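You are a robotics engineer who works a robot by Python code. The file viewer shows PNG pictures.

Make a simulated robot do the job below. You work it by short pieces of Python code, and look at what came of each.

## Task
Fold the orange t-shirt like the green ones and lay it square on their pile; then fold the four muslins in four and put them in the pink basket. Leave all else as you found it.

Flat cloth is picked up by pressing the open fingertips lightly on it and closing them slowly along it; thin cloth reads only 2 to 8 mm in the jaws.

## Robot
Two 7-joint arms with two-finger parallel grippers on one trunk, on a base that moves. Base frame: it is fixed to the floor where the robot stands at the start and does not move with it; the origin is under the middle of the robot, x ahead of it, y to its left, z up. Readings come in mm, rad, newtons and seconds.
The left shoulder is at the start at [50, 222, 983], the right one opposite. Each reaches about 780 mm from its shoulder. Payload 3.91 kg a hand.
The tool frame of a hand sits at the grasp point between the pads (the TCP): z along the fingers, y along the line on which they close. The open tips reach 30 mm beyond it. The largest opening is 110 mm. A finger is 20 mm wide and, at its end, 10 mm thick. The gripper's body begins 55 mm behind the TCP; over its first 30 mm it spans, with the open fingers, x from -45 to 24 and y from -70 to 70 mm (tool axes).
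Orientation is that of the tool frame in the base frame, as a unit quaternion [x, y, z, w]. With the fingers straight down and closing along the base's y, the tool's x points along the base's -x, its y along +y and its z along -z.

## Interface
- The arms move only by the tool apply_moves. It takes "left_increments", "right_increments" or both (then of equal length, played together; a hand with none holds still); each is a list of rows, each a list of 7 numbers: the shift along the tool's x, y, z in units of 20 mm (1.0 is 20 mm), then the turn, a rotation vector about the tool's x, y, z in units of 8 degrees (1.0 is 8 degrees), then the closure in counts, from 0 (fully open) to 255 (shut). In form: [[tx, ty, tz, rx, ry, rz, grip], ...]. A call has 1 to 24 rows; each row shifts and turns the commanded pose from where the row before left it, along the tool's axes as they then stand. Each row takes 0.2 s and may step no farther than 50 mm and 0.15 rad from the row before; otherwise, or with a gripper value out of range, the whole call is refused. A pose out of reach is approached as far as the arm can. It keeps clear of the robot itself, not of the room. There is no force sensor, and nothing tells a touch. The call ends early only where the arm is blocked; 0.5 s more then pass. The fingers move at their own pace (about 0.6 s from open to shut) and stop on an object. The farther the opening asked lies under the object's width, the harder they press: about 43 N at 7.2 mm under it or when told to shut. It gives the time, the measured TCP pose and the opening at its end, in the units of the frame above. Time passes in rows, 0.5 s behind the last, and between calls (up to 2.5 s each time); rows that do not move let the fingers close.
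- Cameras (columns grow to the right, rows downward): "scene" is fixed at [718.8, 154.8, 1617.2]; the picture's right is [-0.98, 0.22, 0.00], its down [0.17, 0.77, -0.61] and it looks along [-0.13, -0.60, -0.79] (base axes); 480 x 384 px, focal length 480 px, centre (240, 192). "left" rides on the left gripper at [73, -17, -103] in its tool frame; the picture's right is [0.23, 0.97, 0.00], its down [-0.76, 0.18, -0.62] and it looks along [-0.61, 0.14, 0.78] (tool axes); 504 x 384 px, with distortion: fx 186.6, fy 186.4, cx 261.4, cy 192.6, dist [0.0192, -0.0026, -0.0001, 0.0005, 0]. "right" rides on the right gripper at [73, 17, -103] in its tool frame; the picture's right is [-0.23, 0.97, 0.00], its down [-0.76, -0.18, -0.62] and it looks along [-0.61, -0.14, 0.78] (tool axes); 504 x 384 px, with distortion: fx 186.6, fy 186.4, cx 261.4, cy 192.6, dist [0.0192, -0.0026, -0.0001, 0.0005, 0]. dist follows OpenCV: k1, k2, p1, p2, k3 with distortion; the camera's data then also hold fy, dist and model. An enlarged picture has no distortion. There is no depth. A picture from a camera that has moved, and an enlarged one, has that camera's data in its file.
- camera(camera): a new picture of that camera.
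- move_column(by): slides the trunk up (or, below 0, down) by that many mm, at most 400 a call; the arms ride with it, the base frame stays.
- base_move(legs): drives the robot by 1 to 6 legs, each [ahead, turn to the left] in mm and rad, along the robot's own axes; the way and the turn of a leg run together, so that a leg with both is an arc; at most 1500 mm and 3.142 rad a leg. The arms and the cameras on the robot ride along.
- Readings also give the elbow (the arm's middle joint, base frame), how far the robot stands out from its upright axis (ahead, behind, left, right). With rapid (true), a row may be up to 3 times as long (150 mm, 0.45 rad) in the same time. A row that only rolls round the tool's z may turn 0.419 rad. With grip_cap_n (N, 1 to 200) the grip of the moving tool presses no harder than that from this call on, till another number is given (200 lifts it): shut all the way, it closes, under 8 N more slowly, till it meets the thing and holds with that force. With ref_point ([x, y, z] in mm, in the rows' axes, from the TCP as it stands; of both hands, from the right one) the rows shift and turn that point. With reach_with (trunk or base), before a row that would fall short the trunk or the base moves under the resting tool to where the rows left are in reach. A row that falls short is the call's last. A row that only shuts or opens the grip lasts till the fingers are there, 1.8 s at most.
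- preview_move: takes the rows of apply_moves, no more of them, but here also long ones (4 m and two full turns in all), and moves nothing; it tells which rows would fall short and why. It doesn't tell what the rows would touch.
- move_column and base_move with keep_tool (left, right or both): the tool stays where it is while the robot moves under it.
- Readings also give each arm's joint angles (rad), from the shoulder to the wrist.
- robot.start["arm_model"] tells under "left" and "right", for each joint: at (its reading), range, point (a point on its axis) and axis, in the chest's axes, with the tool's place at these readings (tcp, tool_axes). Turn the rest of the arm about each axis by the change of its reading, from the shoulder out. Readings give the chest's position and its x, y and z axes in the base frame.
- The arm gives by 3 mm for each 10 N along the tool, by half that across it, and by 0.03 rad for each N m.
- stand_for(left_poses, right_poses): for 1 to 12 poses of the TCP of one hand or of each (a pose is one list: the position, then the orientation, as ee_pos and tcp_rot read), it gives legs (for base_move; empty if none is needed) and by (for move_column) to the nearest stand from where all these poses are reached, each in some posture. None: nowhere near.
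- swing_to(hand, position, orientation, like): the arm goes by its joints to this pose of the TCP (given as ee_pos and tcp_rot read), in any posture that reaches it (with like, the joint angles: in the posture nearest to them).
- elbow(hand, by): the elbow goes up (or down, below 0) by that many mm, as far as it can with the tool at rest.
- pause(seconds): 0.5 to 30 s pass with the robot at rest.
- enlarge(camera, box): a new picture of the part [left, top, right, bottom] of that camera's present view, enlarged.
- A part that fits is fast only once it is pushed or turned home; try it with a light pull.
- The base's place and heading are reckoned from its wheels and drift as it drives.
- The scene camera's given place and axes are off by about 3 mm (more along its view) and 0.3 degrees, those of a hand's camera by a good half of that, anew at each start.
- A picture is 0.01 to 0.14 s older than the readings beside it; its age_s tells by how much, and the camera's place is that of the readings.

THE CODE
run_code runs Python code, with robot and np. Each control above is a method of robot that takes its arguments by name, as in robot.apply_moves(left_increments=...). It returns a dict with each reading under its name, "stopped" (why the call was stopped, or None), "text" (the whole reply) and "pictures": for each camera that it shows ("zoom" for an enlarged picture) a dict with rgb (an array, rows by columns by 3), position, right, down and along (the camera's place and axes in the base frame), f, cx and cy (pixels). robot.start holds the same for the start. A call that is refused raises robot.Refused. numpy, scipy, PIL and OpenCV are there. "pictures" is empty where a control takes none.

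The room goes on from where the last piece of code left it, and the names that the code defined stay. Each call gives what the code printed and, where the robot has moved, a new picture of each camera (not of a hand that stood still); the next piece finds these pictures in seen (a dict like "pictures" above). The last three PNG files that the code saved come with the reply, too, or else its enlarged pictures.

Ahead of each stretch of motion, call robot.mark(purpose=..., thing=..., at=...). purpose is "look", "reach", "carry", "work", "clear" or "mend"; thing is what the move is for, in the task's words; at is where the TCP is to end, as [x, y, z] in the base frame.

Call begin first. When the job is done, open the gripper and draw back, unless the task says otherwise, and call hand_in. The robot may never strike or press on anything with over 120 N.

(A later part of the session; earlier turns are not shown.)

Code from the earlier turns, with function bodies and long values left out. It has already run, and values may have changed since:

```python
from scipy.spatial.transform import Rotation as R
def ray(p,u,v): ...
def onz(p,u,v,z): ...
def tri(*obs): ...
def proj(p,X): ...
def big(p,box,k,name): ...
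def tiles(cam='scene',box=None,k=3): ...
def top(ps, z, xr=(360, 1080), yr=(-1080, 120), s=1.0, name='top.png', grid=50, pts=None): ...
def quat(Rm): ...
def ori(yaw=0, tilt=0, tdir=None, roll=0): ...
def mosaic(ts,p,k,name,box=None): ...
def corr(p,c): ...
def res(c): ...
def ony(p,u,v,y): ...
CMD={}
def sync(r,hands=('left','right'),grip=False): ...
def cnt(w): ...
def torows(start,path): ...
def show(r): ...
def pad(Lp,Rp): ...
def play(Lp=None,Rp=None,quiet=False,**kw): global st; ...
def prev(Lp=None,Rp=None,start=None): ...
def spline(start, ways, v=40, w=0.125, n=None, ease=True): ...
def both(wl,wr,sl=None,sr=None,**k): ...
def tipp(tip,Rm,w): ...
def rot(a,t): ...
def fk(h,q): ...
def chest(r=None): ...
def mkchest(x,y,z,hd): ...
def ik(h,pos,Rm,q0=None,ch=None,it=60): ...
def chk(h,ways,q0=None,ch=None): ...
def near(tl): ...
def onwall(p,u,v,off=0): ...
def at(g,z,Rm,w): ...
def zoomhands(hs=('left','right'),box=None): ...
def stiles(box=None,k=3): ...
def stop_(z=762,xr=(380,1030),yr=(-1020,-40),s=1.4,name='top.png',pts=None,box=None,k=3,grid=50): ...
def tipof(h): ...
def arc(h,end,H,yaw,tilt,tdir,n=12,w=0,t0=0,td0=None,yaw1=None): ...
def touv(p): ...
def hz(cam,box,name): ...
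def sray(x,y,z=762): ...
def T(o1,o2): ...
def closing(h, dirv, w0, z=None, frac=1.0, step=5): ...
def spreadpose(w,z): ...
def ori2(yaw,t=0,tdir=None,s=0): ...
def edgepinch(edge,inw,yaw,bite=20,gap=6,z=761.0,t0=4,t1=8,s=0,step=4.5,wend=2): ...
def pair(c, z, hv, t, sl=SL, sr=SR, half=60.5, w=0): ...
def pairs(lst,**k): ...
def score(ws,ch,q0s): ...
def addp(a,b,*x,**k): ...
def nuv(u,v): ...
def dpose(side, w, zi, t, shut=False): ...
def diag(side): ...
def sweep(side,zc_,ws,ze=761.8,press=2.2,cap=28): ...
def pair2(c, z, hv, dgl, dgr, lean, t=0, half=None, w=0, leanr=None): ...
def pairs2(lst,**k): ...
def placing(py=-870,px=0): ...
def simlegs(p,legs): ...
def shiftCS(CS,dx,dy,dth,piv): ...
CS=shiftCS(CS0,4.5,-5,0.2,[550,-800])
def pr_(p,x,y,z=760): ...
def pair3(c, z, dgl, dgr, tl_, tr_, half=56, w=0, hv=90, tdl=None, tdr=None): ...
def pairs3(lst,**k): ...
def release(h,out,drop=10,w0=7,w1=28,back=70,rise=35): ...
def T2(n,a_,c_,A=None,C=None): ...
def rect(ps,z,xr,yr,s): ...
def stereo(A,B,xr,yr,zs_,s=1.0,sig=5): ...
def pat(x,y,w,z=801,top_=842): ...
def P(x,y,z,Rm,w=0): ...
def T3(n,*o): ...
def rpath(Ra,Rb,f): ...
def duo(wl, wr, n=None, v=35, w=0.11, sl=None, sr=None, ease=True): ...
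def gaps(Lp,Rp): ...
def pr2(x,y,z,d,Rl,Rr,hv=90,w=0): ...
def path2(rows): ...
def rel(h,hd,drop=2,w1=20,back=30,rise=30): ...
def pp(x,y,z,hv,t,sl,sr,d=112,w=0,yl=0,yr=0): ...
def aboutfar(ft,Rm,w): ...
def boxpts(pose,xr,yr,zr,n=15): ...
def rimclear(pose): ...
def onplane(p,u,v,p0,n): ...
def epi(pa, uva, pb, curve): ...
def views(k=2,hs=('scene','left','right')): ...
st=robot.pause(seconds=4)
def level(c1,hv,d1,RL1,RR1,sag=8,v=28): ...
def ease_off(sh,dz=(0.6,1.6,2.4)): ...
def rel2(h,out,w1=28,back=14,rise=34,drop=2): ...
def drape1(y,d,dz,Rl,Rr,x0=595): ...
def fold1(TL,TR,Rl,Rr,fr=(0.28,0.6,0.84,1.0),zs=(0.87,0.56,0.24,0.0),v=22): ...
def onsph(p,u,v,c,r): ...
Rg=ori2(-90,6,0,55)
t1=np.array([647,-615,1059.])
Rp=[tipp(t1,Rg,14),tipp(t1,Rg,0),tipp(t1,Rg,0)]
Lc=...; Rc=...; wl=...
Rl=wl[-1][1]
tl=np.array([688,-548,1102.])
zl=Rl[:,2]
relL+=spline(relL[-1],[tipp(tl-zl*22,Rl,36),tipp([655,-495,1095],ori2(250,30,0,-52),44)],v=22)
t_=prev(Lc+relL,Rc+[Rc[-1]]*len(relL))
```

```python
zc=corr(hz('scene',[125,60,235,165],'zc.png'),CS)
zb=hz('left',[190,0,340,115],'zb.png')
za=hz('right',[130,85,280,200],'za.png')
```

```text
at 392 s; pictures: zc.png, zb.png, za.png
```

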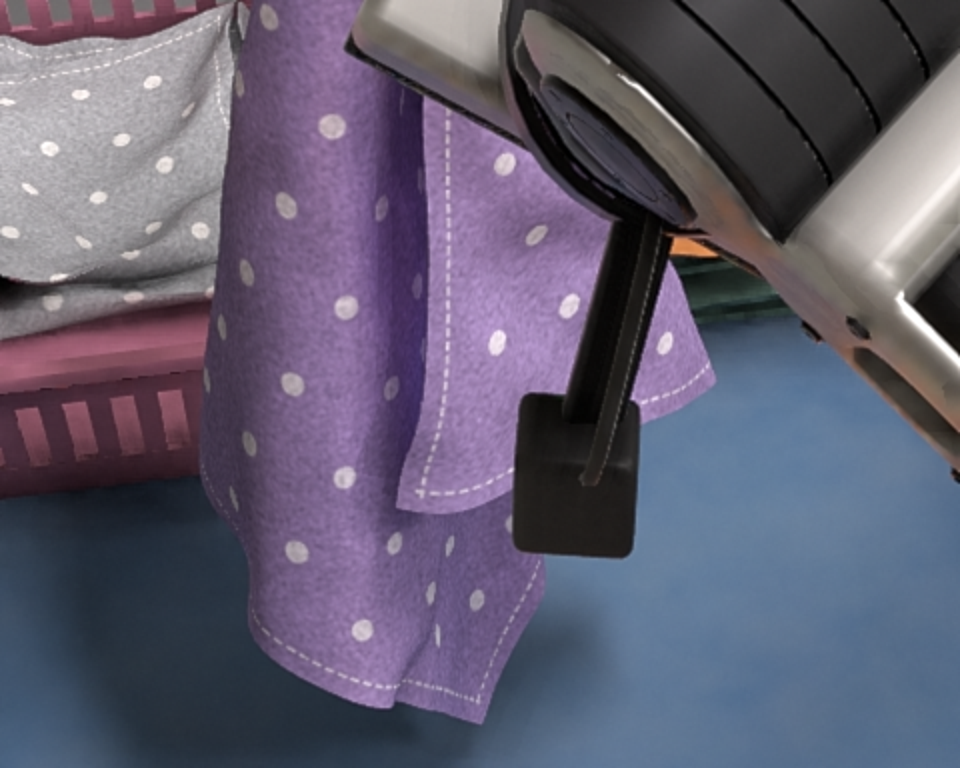

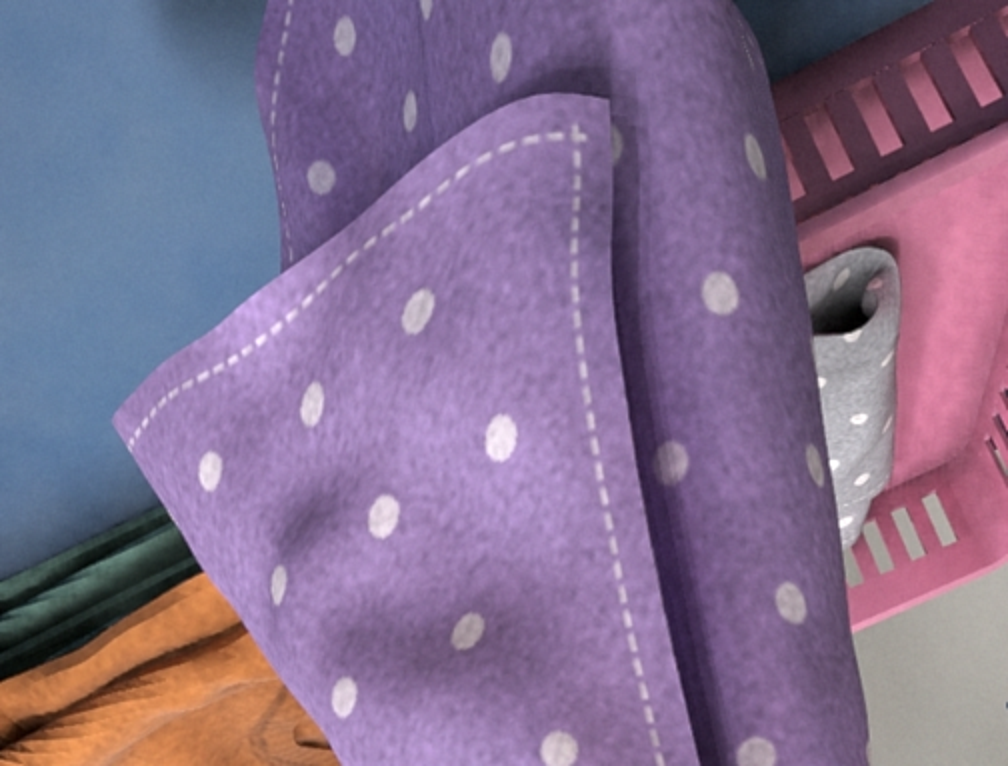

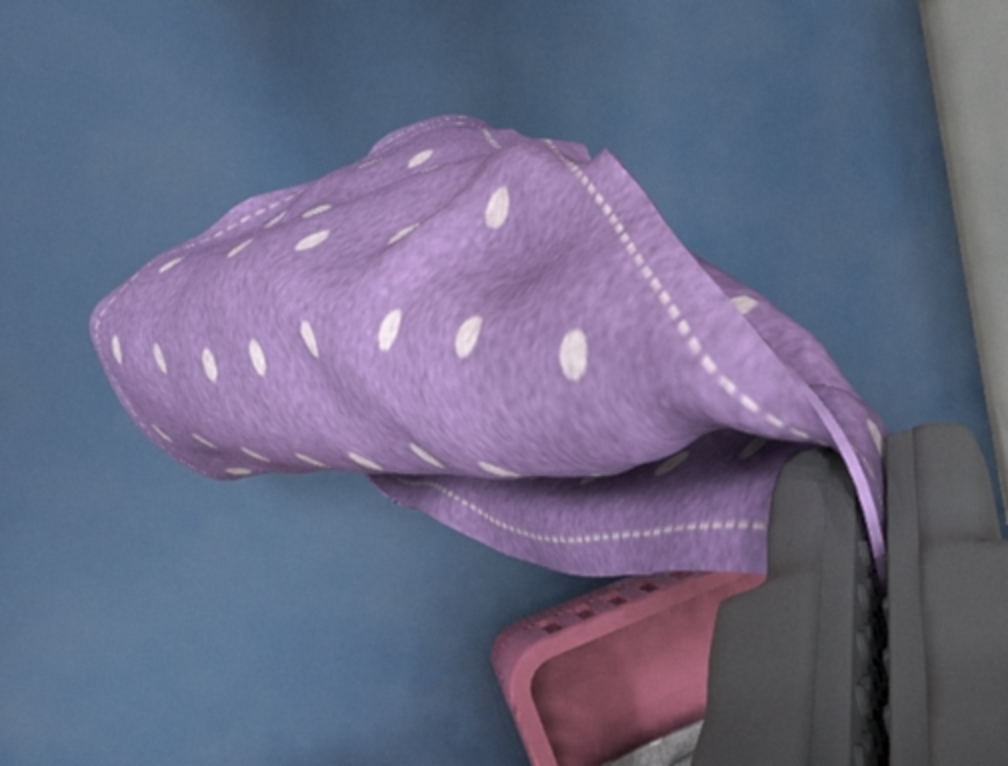

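```python
C2=T3('corner',(zc,(397,507)),(zb,(609,99)))
T3('corner3',(zc,(397,507)),(zb,(609,99)),(za,(604,149)))
T3('stitch',(zc,(422,493)),(zb,(577,135)))
T3('dot1',(zc,(497,342)),(zb,(501,437)))
T3('dot2',(zc,(569,306)),(zb,(384,516)))
T3('dot3',(zc,(536,235)),(zb,(467,631)))
T3('dot4',(zc,(505,163)),(zb,(559,748)))
T3('dot5',(zc,(665,342)),(zb,(210,470)))
T3('left bend',(zc,(716,380)),(zb,(113,417)))
T3('back1',(zc,(344,477)),(zb,(720,293)))
T3('back2',(zc,(391,387)),(zb,(672,462)))
T3('back3',(zc,(346,307)),(zb,(791,602)))
T3('back4',(zc,(394,543)),(zb,(612,145)))
hem=[(609,99),(610,250),(630,420),(660,580),(700,766)]
for uv in [(410,450),(425,350),(428,250),(424,110)]:
    X,e,q=epi(zc,uv,zb,hem);print('hem',np.round(X),round(e,1))
low=[(609,99),(550,93),(500,108),(440,145),(380,192),(290,268)]
for uv in [(440,513),(480,509),(512,500)]:
    X,e,q=epi(zc,uv,zb,low);print('low',np.round(X),round(e,1))
print(np.linalg.norm(C2-tipof('right')))
```

```text
corner [ 713.2 -509.2  970.6] [2.1, 2.1]
corner3 [ 732.7 -561.3  929.7] [22.1, 9.7, 31.6]
stitch [ 706.4 -502.6  980.1] [1.6, 1.6]
dot1 [ 683.5 -528.3  998.2] [3.4, 3.4]
dot2 [ 659.6 -593.2  951.1] [3.2, 3.2]
dot3 [ 667.7 -578.3  990.7] [3.1, 3.1]
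dot4 [ 675.1 -566.2 1025.6] [3.8, 3.8]
dot5 [ 618.7 -677.9  853.4] [2.6, 2.6]
left bend [ 616.1 -593.5  908.6] [5.6, 5.6]
back1 [ 720.7 -502.3  999.7] [9.7, 9.7]
back2 [ 706.  -497.  1026.3] [6.0, 6.0]
back3 [ 713.7 -502.9 1046.9] [5.2, 5.2]
back4 [ 713.9 -509.   967.7] [8.9, 8.9]
hem [ 708. -507.  989.] 0.0
hem [ 700. -511. 1018.] 0.2
hem [ 696. -516. 1045.] 0.2
hem [ 695. -573. 1038.] 6.2
low [ 695. -802.  674.] 0.0
low [ 805. 2287. 3730.] 0.3
low [ 686. -460. 1015.] 1.7
230.17093447904034
at 392 s; pictures: none, as the robot has not moved
```

```python
Rt=tipof('right');print(Rt,zc['position'],zb['position'],za['position'])
for r in (260,270): print(onsph(zc,397,507,Rt,r),onsph(zb,609,99,Rt,r))
zc=corr(hz('scene',[125,60,235,165],'zc.png'),CS)
zb=hz('left',[190,0,340,115],'zb.png')
za=hz('right',[130,85,280,200],'za.png')
```

```text
[ 688. -612. 1175.] [ 718.9  152.  1617.2] [ 674.1 -348.6 1131.3] [ 617.6 -562.3 1301. ]
([array([ 714.4, -360.8, 1113.5]), array([ 712.8, -555.3,  922.5])], 221.4) ([array([ 676.3, -357.6, 1122.4]), array([ 725.3, -560.8,  922.8])], 216.2)
([array([ 714.6, -347.8, 1126.3]), array([ 712.6, -568.3,  909.7])], 221.4) ([array([ 673.3, -345.5, 1134.4]), array([ 728.2, -572.9,  910.9])], 216.2)
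at 393 s; pictures: zc.png, zb.png, za.png
```

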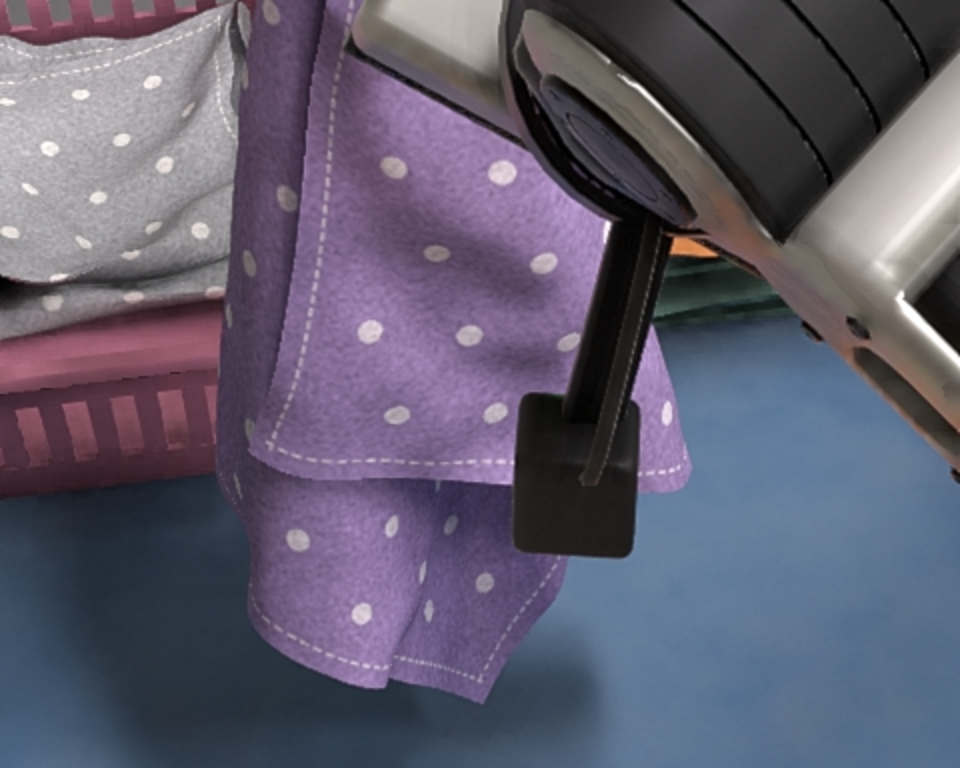

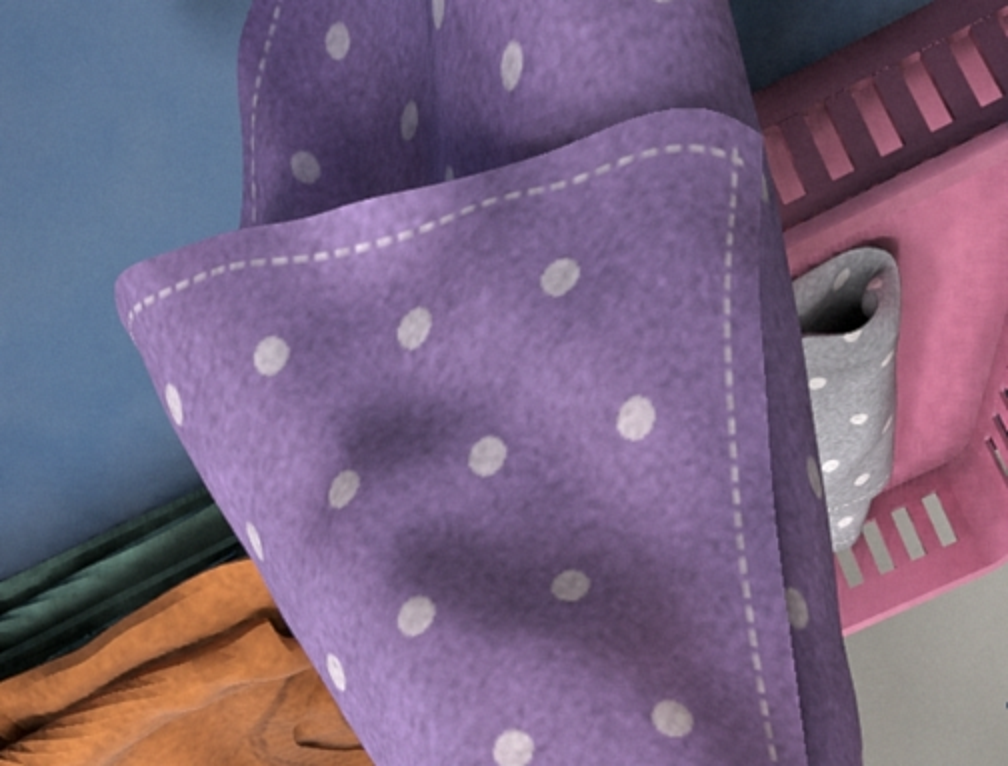

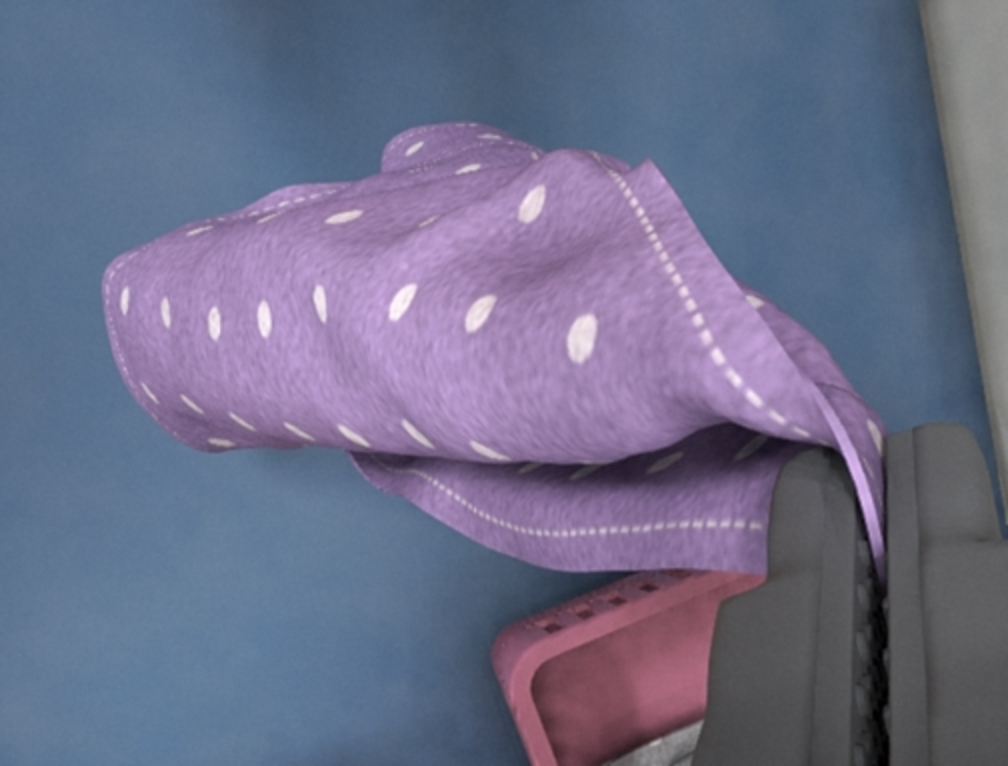

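```python
Rr0=CMD['right'][1]
def rz(a): return R.from_euler('z',a,degrees=True).as_matrix()
wl=[tipp([648,-480,1020],ori2(258,14,0,-72),40),tipp([640,-485,935],ori2(268,0,0,-88),36)]
wr=[tipp([694,-612,1177],rz(38)@Rr0,0),tipp([700,-612,1180],rz(76)@Rr0,0)]
Lc,Rc=duo(wl,wr,v=18,w=0.075);t_=prev(Lc,Rc);print(len(Lc),t_)
chk('left',wl+[tipp([655,-585,930],ori2(268,0,0,-88),36)],np.array(st['left_joint angles']));chk('right',wr,np.array(st['right_joint angles']))
```

```text
19 right hand would fall short: row 13, 14, 15, 16, 17, 18 (row 13: the arm is stretched; short by 4.0 mm and 0.07 rad; the last pose is in reach with the trunk moved by 200.0 mm; with reach_with the robot looks for a place from which the rows are in reach)
  l [ 652. -452. 1030.] e0 a0 [1.93, 1.47, -1.59, 1.66, -0.37, 1.43, 1.73] [ 418. -183. 1001.]
  l [ 641. -455.  936.] e0 a0 [1.59, 1.62, -1.72, 1.81, -0.02, 1.19, 1.44] [ 378. -170.  981.]
  l [ 656. -555.  931.] e0 a0 [1.51, 1.41, -1.66, 1.91, 0.01, 0.88, 1.42] [ 436. -191.  978.]
  r [ 684. -627. 1201.] e0 a0 [2.29, -0.21, -1.29, 0.54, -1.11, 1.57, -1.5] [ 437. -861. 1177.]
  r [ 701. -630. 1204.] e41 a3 [2.26, -0.38, -1.15, 0.04, -0.98, 1.87, -2.31] [ 438. -813. 1160.]
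at 393 s; pictures: scene
```

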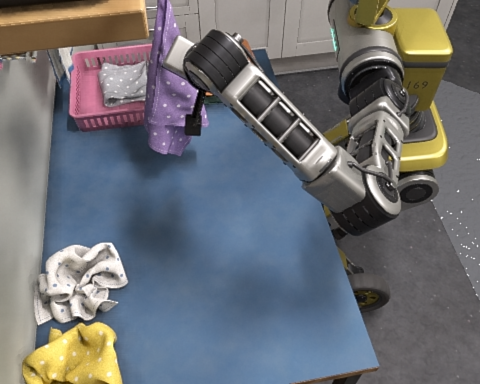

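```python
wl=[tipp([636,-492,1020],ori2(258,14,0,-72),40),tipp([618,-515,930],ori2(268,0,0,-88),36)]
wr=[tipp([676,-626,1172],rz(38)@Rr0,0),tipp([664,-640,1170],rz(76)@Rr0,0)]
Lc,Rc=duo(wl,wr,v=18,w=0.075);t_=prev(Lc,Rc);print(len(Lc),t_)
chk('left',wl+[tipp([622,-615,925],ori2(268,0,0,-88),36)],np.array(st['left_joint angles']));chk('right',wr,np.array(st['right_joint angles']))
if 'short' not in t_:
    robot.mark(purpose='reach',thing='purple muslin',at=[619,-485,931])
    play(Lc,Rc);st=robot.pause(seconds=3);V=views()
```

```text
19 right hand would fall short: row 18 (row 18: the arm is stretched; short by 2.0 mm and 0.052 rad; the last pose is in reach with the trunk moved by 100.0 mm; with reach_with the robot looks for a place from which the rows are in reach)
  l [ 640. -464. 1030.] e0 a0 [1.94, 1.49, -1.59, 1.73, -0.37, 1.38, 1.76] [ 412. -181.  999.]
  l [ 619. -485.  931.] e0 a0 [1.59, 1.65, -1.74, 1.95, -0.02, 1.07, 1.43] [ 370. -168.  980.]
  l [ 623. -585.  926.] e0 a0 [1.5, 1.42, -1.68, 2.08, 0.02, 0.73, 1.39] [ 433. -189.  977.]
  r [ 666. -641. 1196.] e0 a0 [2.26, -0.07, -1.28, 0.8, -1.11, 1.53, -1.39] [ 439. -903. 1176.]
  r [ 665. -658. 1194.] e9 a1 [2.27, -0.35, -1.21, 0.04, -0.93, 1.94, -2.31] [ 437. -821. 1165.]
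at 393 s; pictures: scene
```

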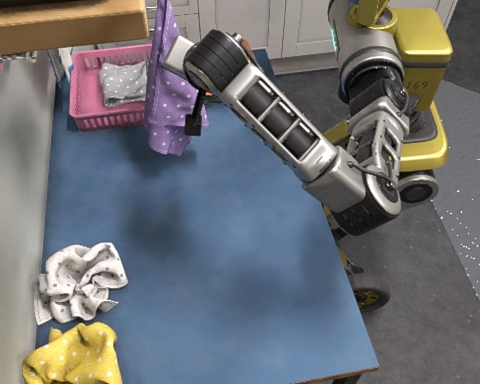

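```python
Rf=ori(-14,46,62)
wr=[tipp([676,-626,1172],rpath(Rr0,Rf,0.5),0),tipp([664,-640,1170],Rf,0)]
Lc,Rc=duo(wl,wr,v=18,w=0.075);t_=prev(Lc,Rc);print(len(Lc),t_)
chk('right',wr,np.array(st['right_joint angles']))
if 'short' not in t_:
    robot.mark(purpose='reach',thing='purple muslin',at=[619,-485,931])
    play(Lc,Rc);st=robot.pause(seconds=3);V=views()
```

```text
17 every row is in reach
  r [ 660. -639. 1194.] e0 a0 [2.26, 0.03, -1.28, 1.09, -1.3, 1.39, -1.2] [ 434. -932. 1178.]
  r [ 654. -659. 1191.] e0 a0 [2.14, 0.12, -1.18, 1.1, -1.13, 1.39, -1.88] [ 449. -963. 1150.]
left [ 619.5 -485.7  929.7] err [ 0.5 -0.7 -1.3] ang 0.5 w 36.9 q [1.71, 1.64, -1.87, 1.95, -0.02, 1.08, 1.42] elb [370.9, -168.0, 977.0]
right [ 654.3 -657.7 1190.2] err [ 0.4  1.4 -0.6] ang 0.4 w 1.9 q [2.08, 0.08, -1.07, 1.09, -1.24, 1.45, -1.86] elb [459.0, -956.0, 1138.0]
t 396.5 chest [210.9, -666.0, 983.5] stopped None
at 400 s; pictures: scene, right, left, scene.png, left.png, right.png
```

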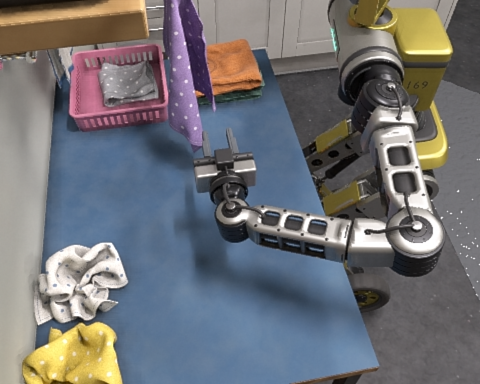

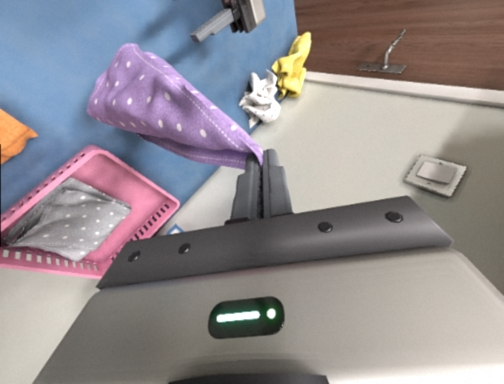

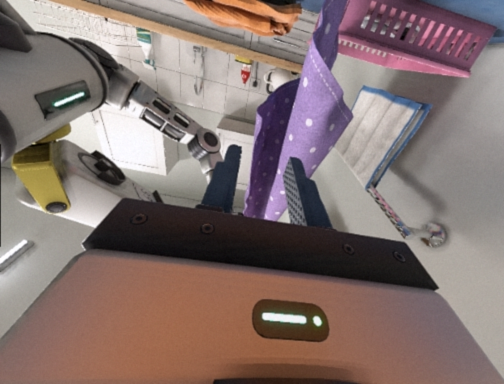

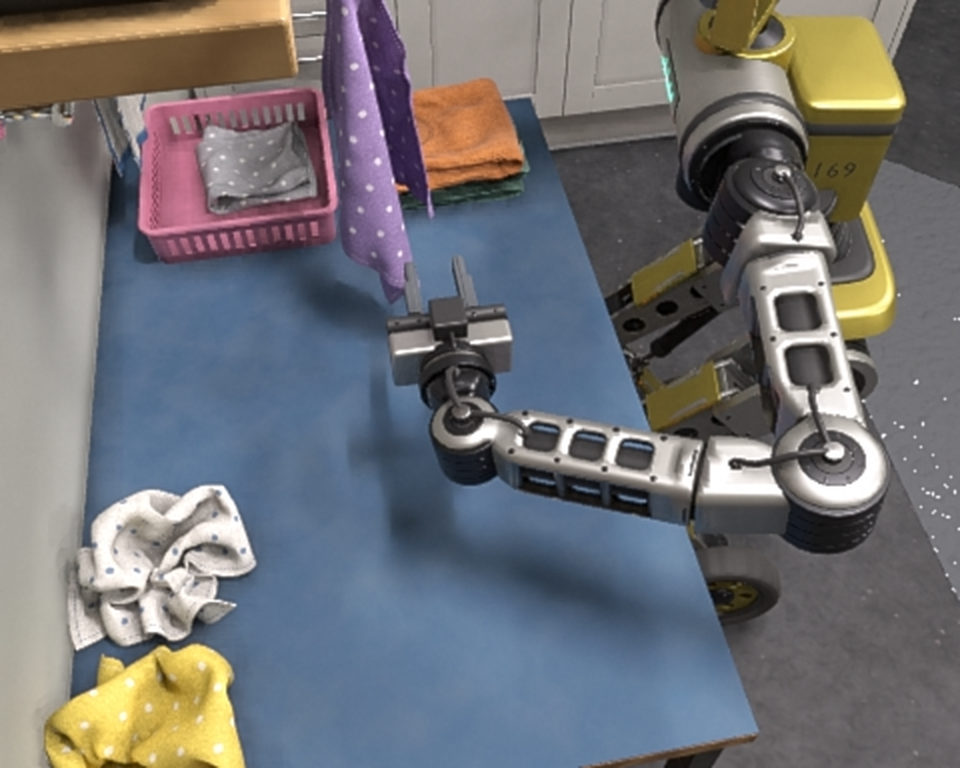

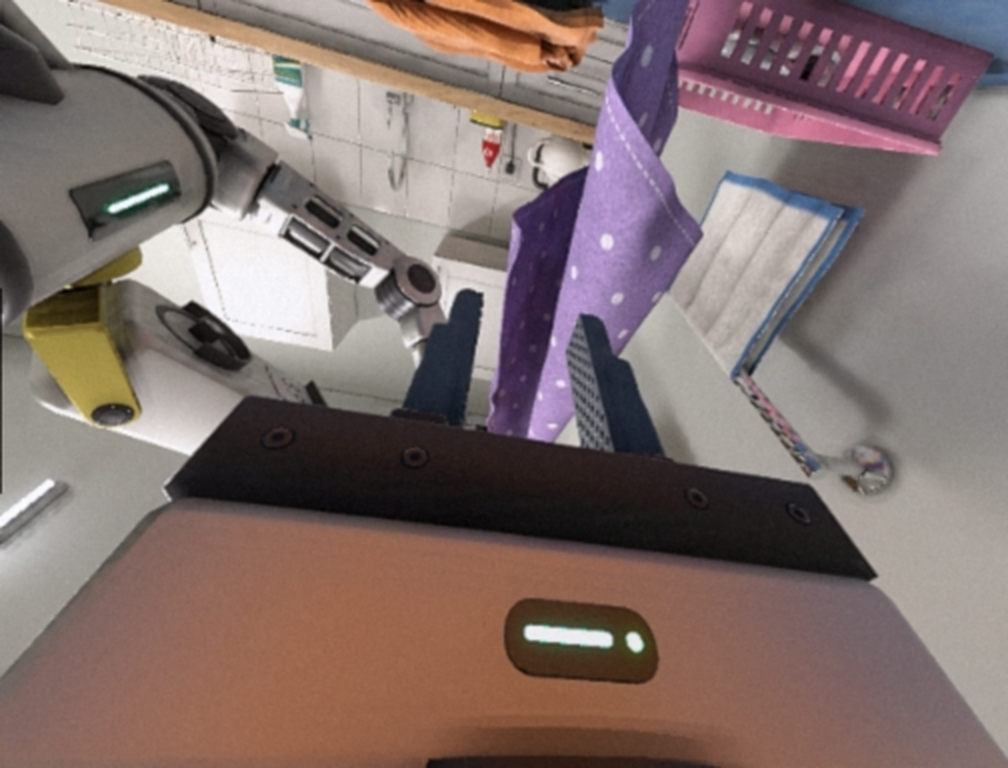

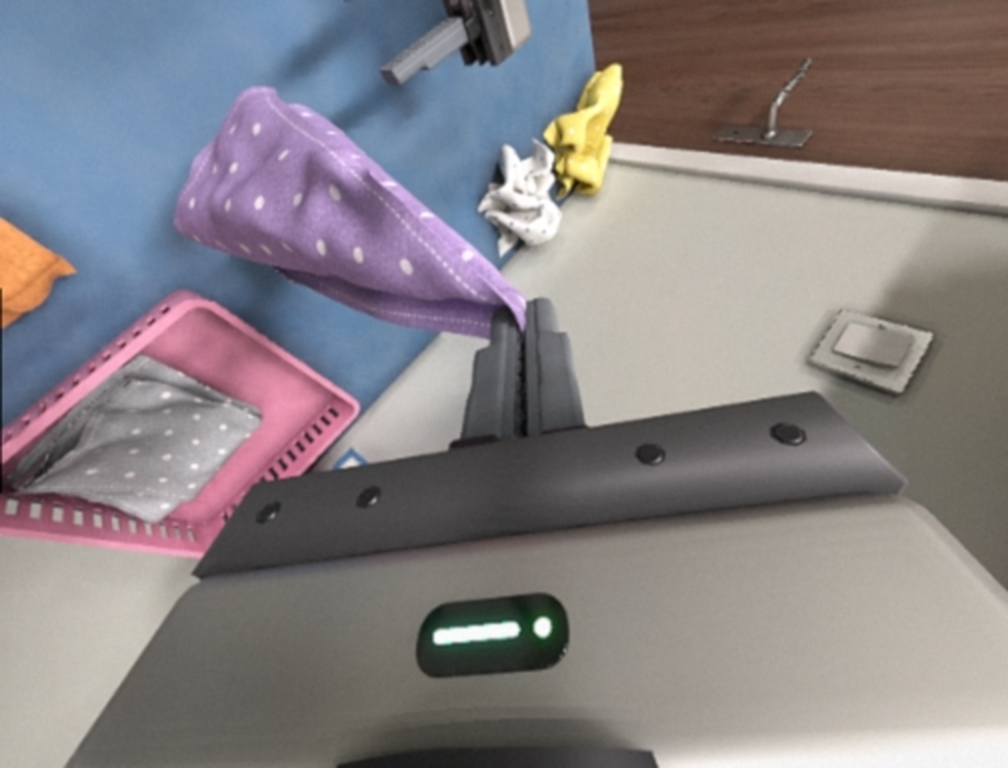

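```python
zc=corr(hz('scene',[160,40,250,125],'zc.png'),CS)
zb=hz('left',[215,60,335,170],'zb.png')
za=hz('right',[70,25,200,135],'za.png')
```

```text
at 401 s; pictures: zc.png, zb.png, za.png
```

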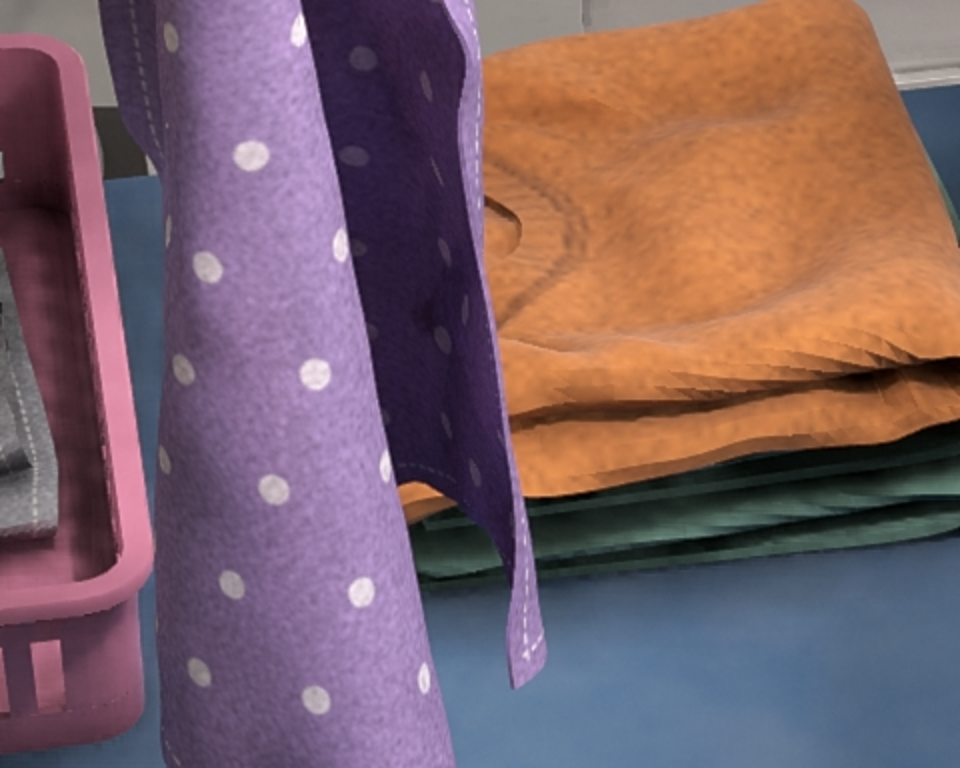

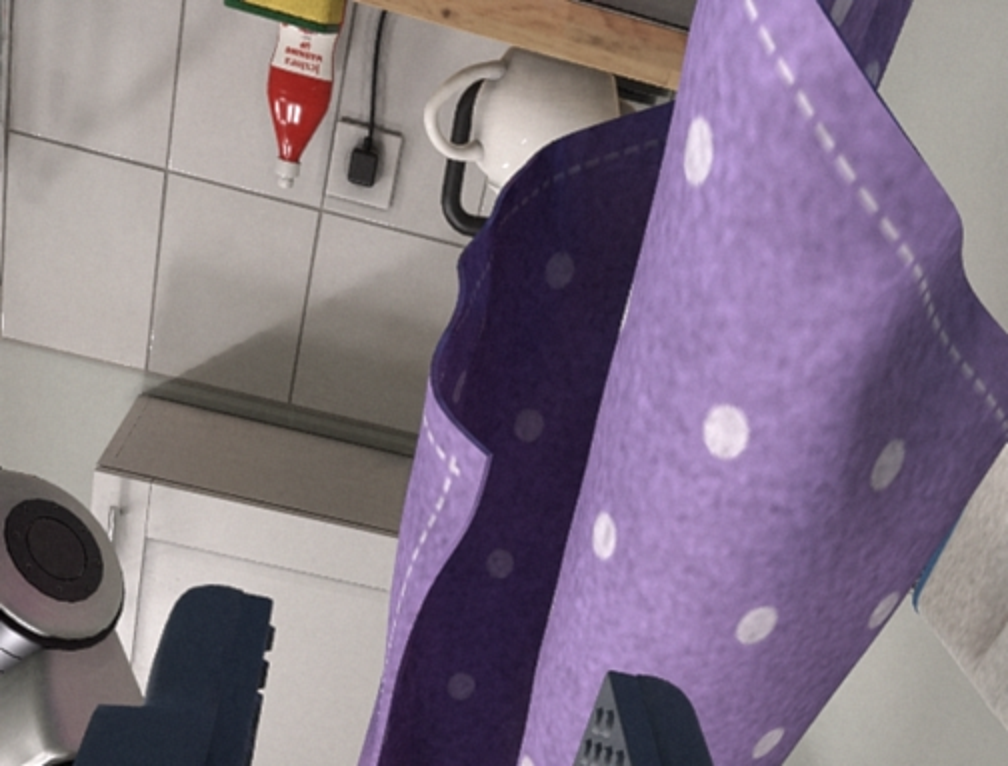

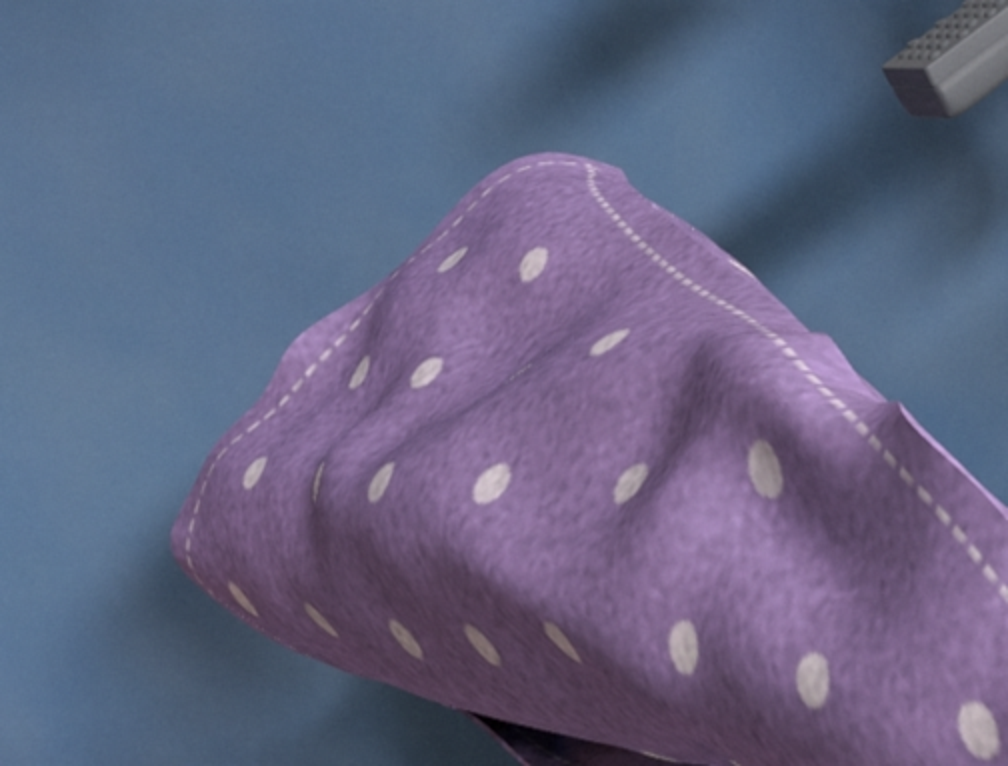

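```python
C2=T3('corner',(zc,(514,688)),(zb,(489,457)),(za,(622,171)))
T3('stitch',(zc,(527,657)),(zb,(452,464)),(za,(588,165)))
for uv in [(400,660),(440,570)]:
    X,e,q=epi(zb,uv,zc,[(514,688),(508,630),(515,560),(512,480),(495,350)]);print('hem',np.round(X),e)
for uv in [(432,380),(460,270)]:
    X,e,q=epi(zb,uv,za,[(622,171),(560,152),(500,168),(440,225),(380,285),(300,380)]);print('low',np.round(X),e)
T3('body dot',(zc,(424,677)),(zb,(603,535)));T3('body dot2',(zc,(316,699)),(zb,(726,432)))
print(np.linalg.norm(C2-tipof('right')),tipof('left'))
```

```text
corner [ 625.9 -578.8  918.2] [1.3, 1.3, 1.4]
stitch [ 621.4 -584.7  921.9] [1.2, 1.0, 1.1]
hem [ 622. -597.  961.] 0.0
hem [ 624. -590.  940.] 0.0
low [ 616. -595.  912.] 0.0
low [ 618. -608.  899.] 1.1
body dot [ 646.6 -581.4  925. ] [0.1, 0.1]
body dot2 [ 667.3 -598.1  908.8] [3.6, 3.6]
261.91820783235966 [ 618. -515.  930.]
at 401 s; pictures: none, as the robot has not moved
```

```python
robot.mark(purpose='reach',thing='purple muslin',at=[621,-573,929])
Rg=ori2(269,0,0,-82);tg=np.array([620,-603,925.])
Lp=spline(CMD['left'],[tipp([621,-562,930],Rg,28),tipp(tg,Rg,22)],v=20)+[tipp(tg,Rg,10),tipp(tg,Rg,0),tipp(tg,Rg,0)]
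t_=prev(Lp);print(t_)
if 'short' not in t_:
    play(Lp)
    zc=corr(hz('scene',[160,40,250,125],'zc.png'),CS)
    zb=hz('left',[200,90,340,214],'zb.png')
    za=hz('right',[70,25,200,135],'za.png')
```

```text
every row is in reach
left [ 620.4 -573.7  928.5] err [-0.1 -0.4 -0.7] ang 0.4 w 1.5 q [1.68, 1.47, -1.81, 2.1, -0.13, 0.74, 1.55] elb [421.0, -184.0, 988.0]
right [ 654.5 -657.8 1190.1] err [ 0.6  1.3 -0.7] ang 0.2 w 1.9 q [2.08, 0.09, -1.08, 1.1, -1.24, 1.44, -1.86] elb [460.0, -958.1, 1139.0]
t 403.5 chest [210.9, -665.9, 986.7] stopped None
at 404 s; pictures: scene, left, zc.png, zb.png, za.png
```

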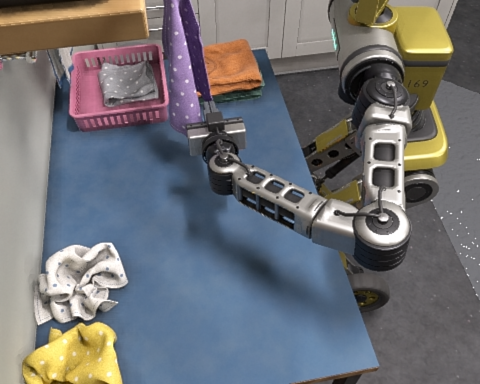

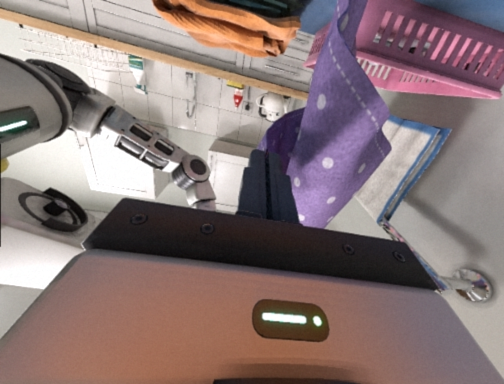

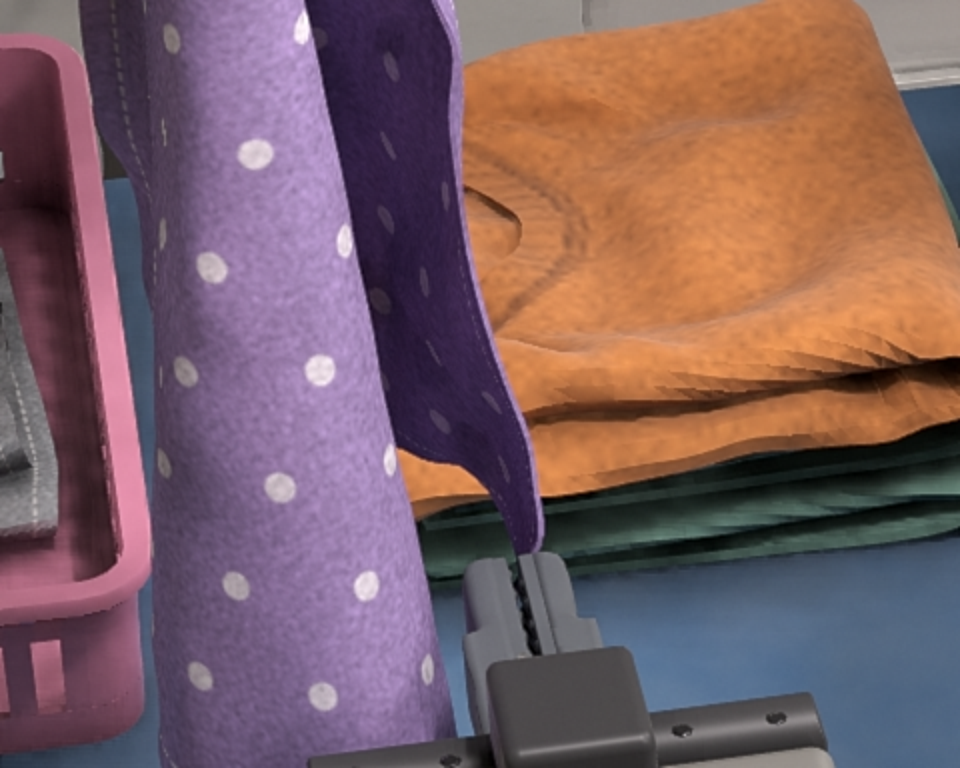

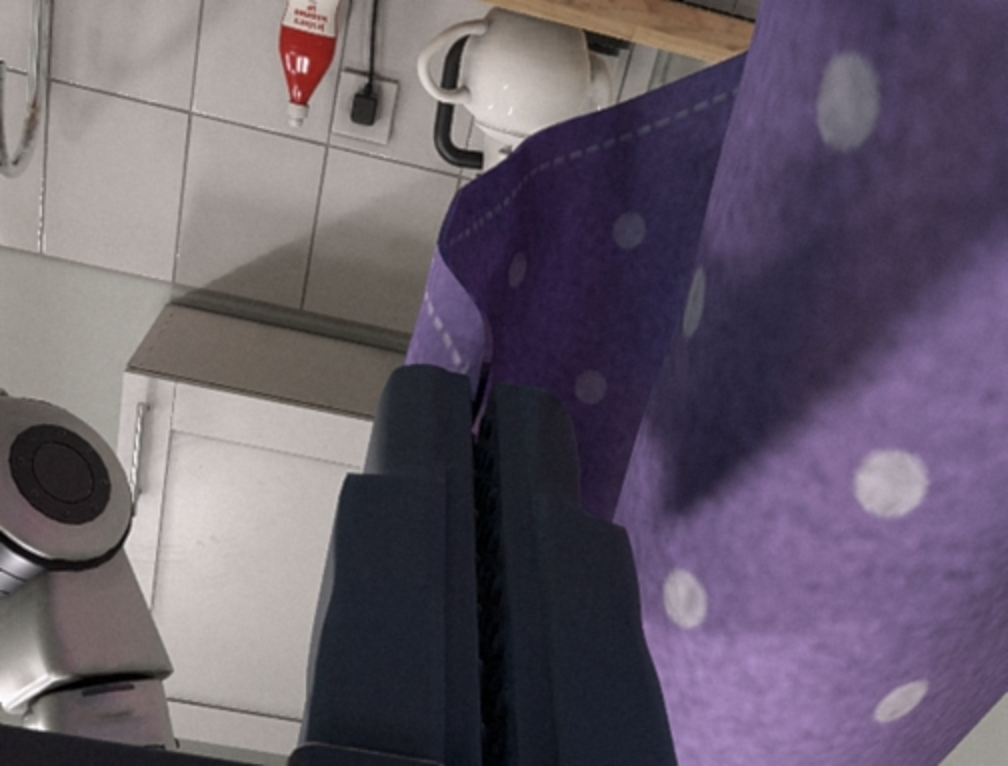

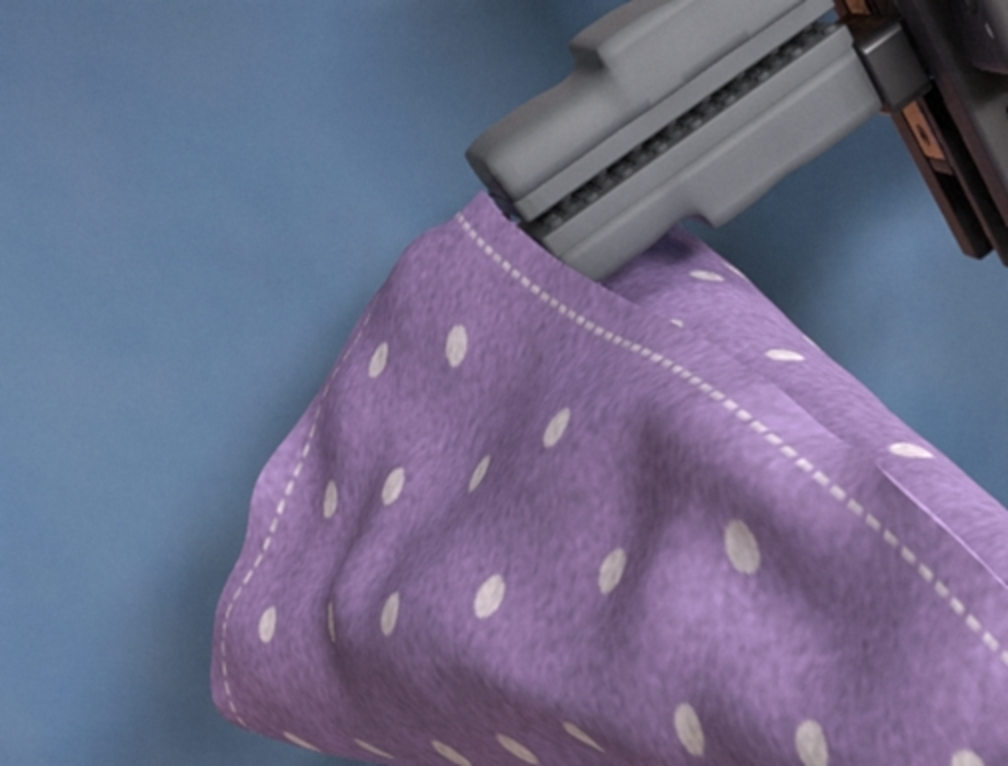

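```python
Rl=lambda t: ori2(264,t,0,-15)
Rr=lambda t: ori2(-88,t,0,16)
Lc,Rc=level([660,-550,1080],90,254,Rl(35),Rr(33))
t_=prev(Lc,Rc);print(len(Lc),gaps(Lc,Rc),t_)
if 'short' not in t_:
    robot.mark(purpose='work',thing='purple muslin',at=[645,-550,1105])
    play(Lc,Rc);V=views()
```

```text
14 [250, 248, 247, 246, 246, 245, 245, 245, 246, 247, 249, 250, 253, 254] every row is in reach
left [ 644.7 -415.  1102.9] err [ 0.7  0.3 -1.3] ang 0.7 w 1.4 q [2.37, 1.32, -1.44, 1.9, -1.3, 1.76, 2.27] elb [430.0, -196.0, 1051.0]
right [ 645.4 -683.8 1103.5] err [ 0.9  1.5 -0.8] ang 0.4 w 1.9 q [2.17, 0.19, -1.37, 1.47, -1.39, 1.43, -0.5] elb [440.0, -982.0, 1155.0]
t 410.1 chest [210.9, -665.8, 984.2] stopped None
at 411 s; pictures: scene, right, left, scene.png, left.png, right.png
```

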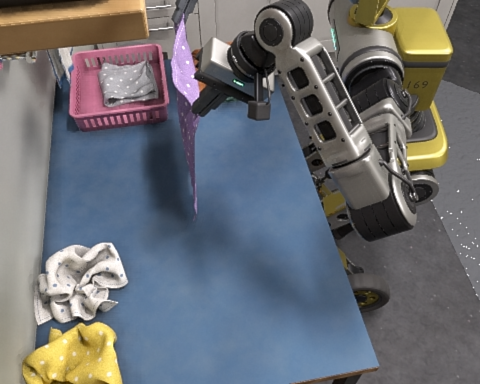

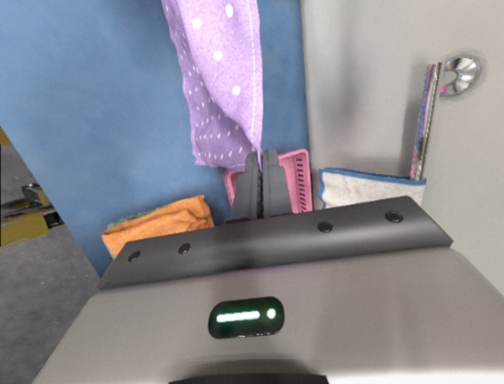

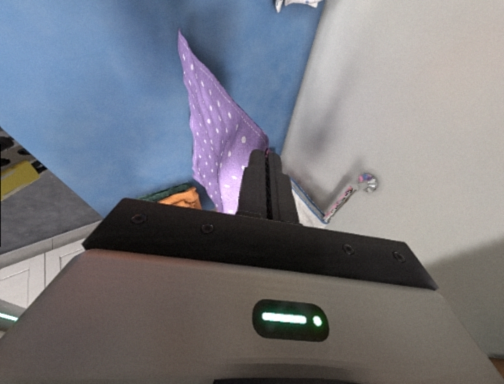

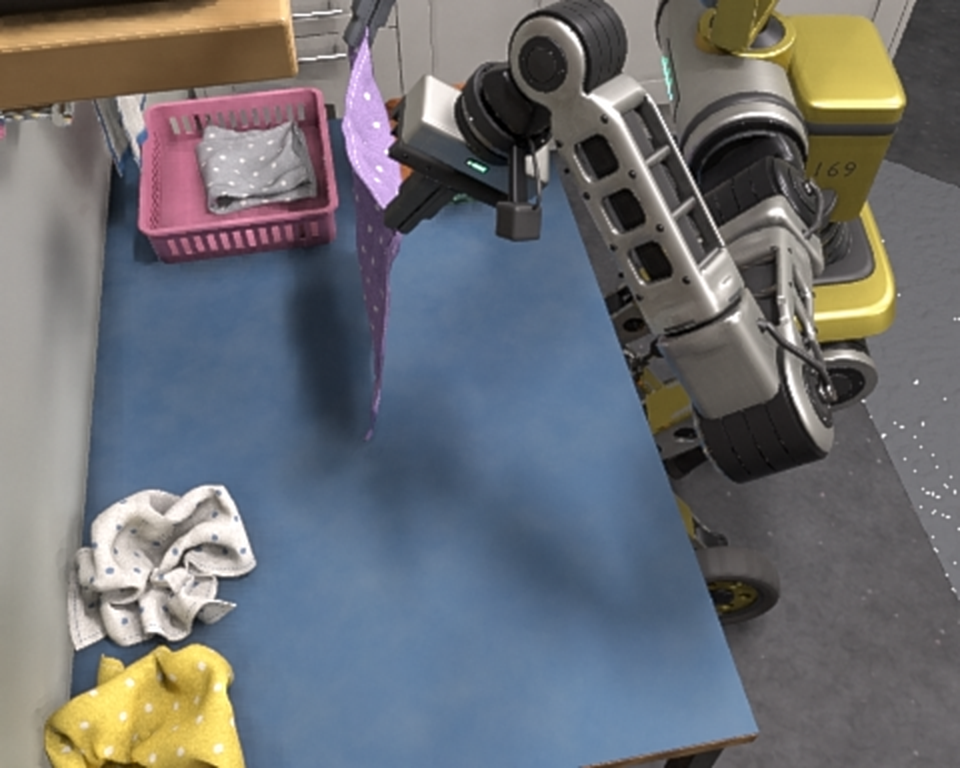

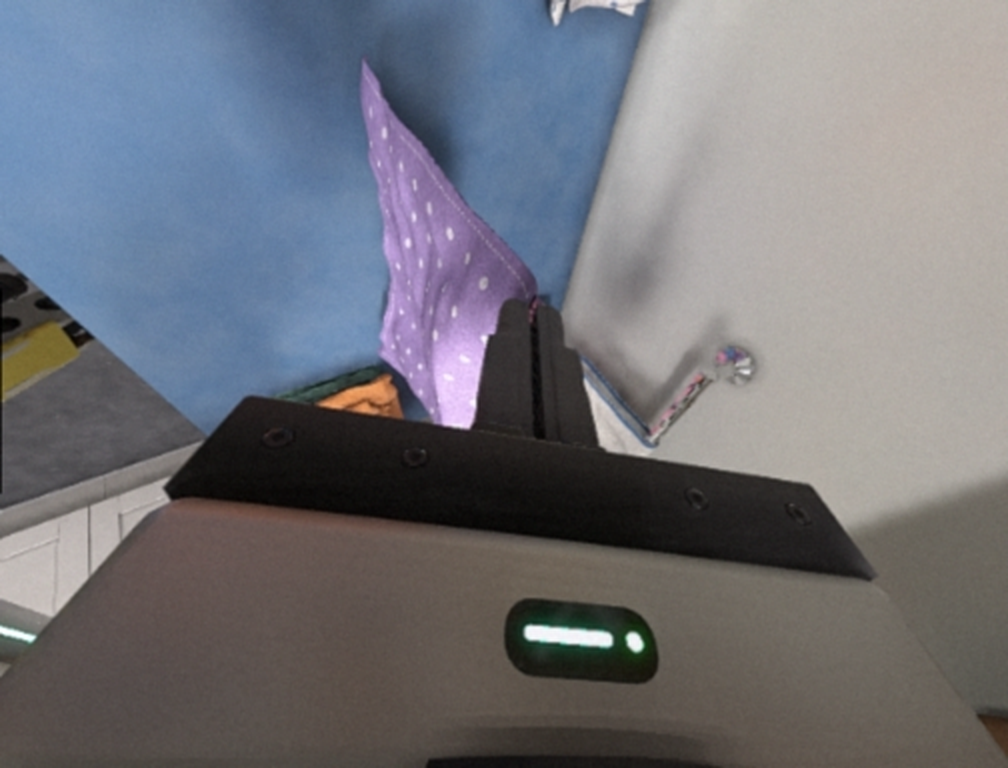

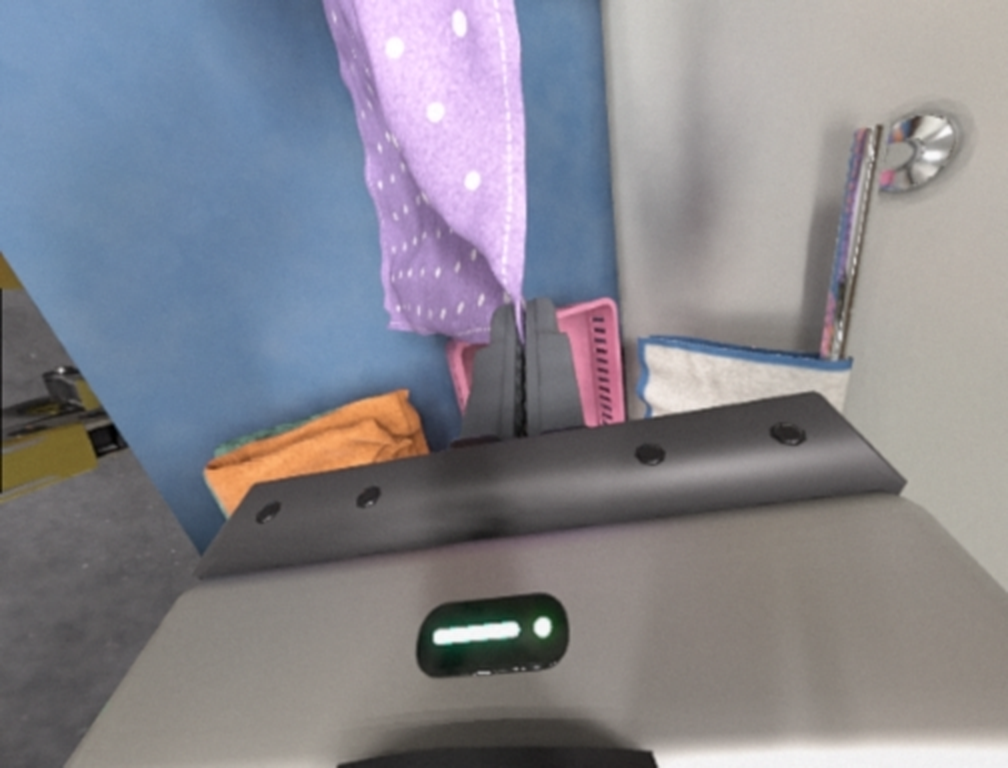

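```python
T3('BL',(V['scene'],(368,440)),(V['left'],(364,58)))
T3('BR',(V['right'],(388,328)),(V['left'],(380,355)))
print(onsph(V['scene'],368,440,tipof('left'),276),onsph(V['right'],388,328,tipof('right'),268))
```

```text
BL [ 705.4 -429.4  767.8] [8.9, 8.9]
BR [ 640.3 -705.5  822.3] [3.6, 3.6]
([array([ 715.4, -164.7, 1159.8]), array([ 712.8, -407.2,  809.6])], 175.5) ([array([ 578.6, -622.2, 1329.4]), array([ 645. , -707. ,  814.1])], 50.4)
at 411 s; pictures: none, as the robot has not moved
```

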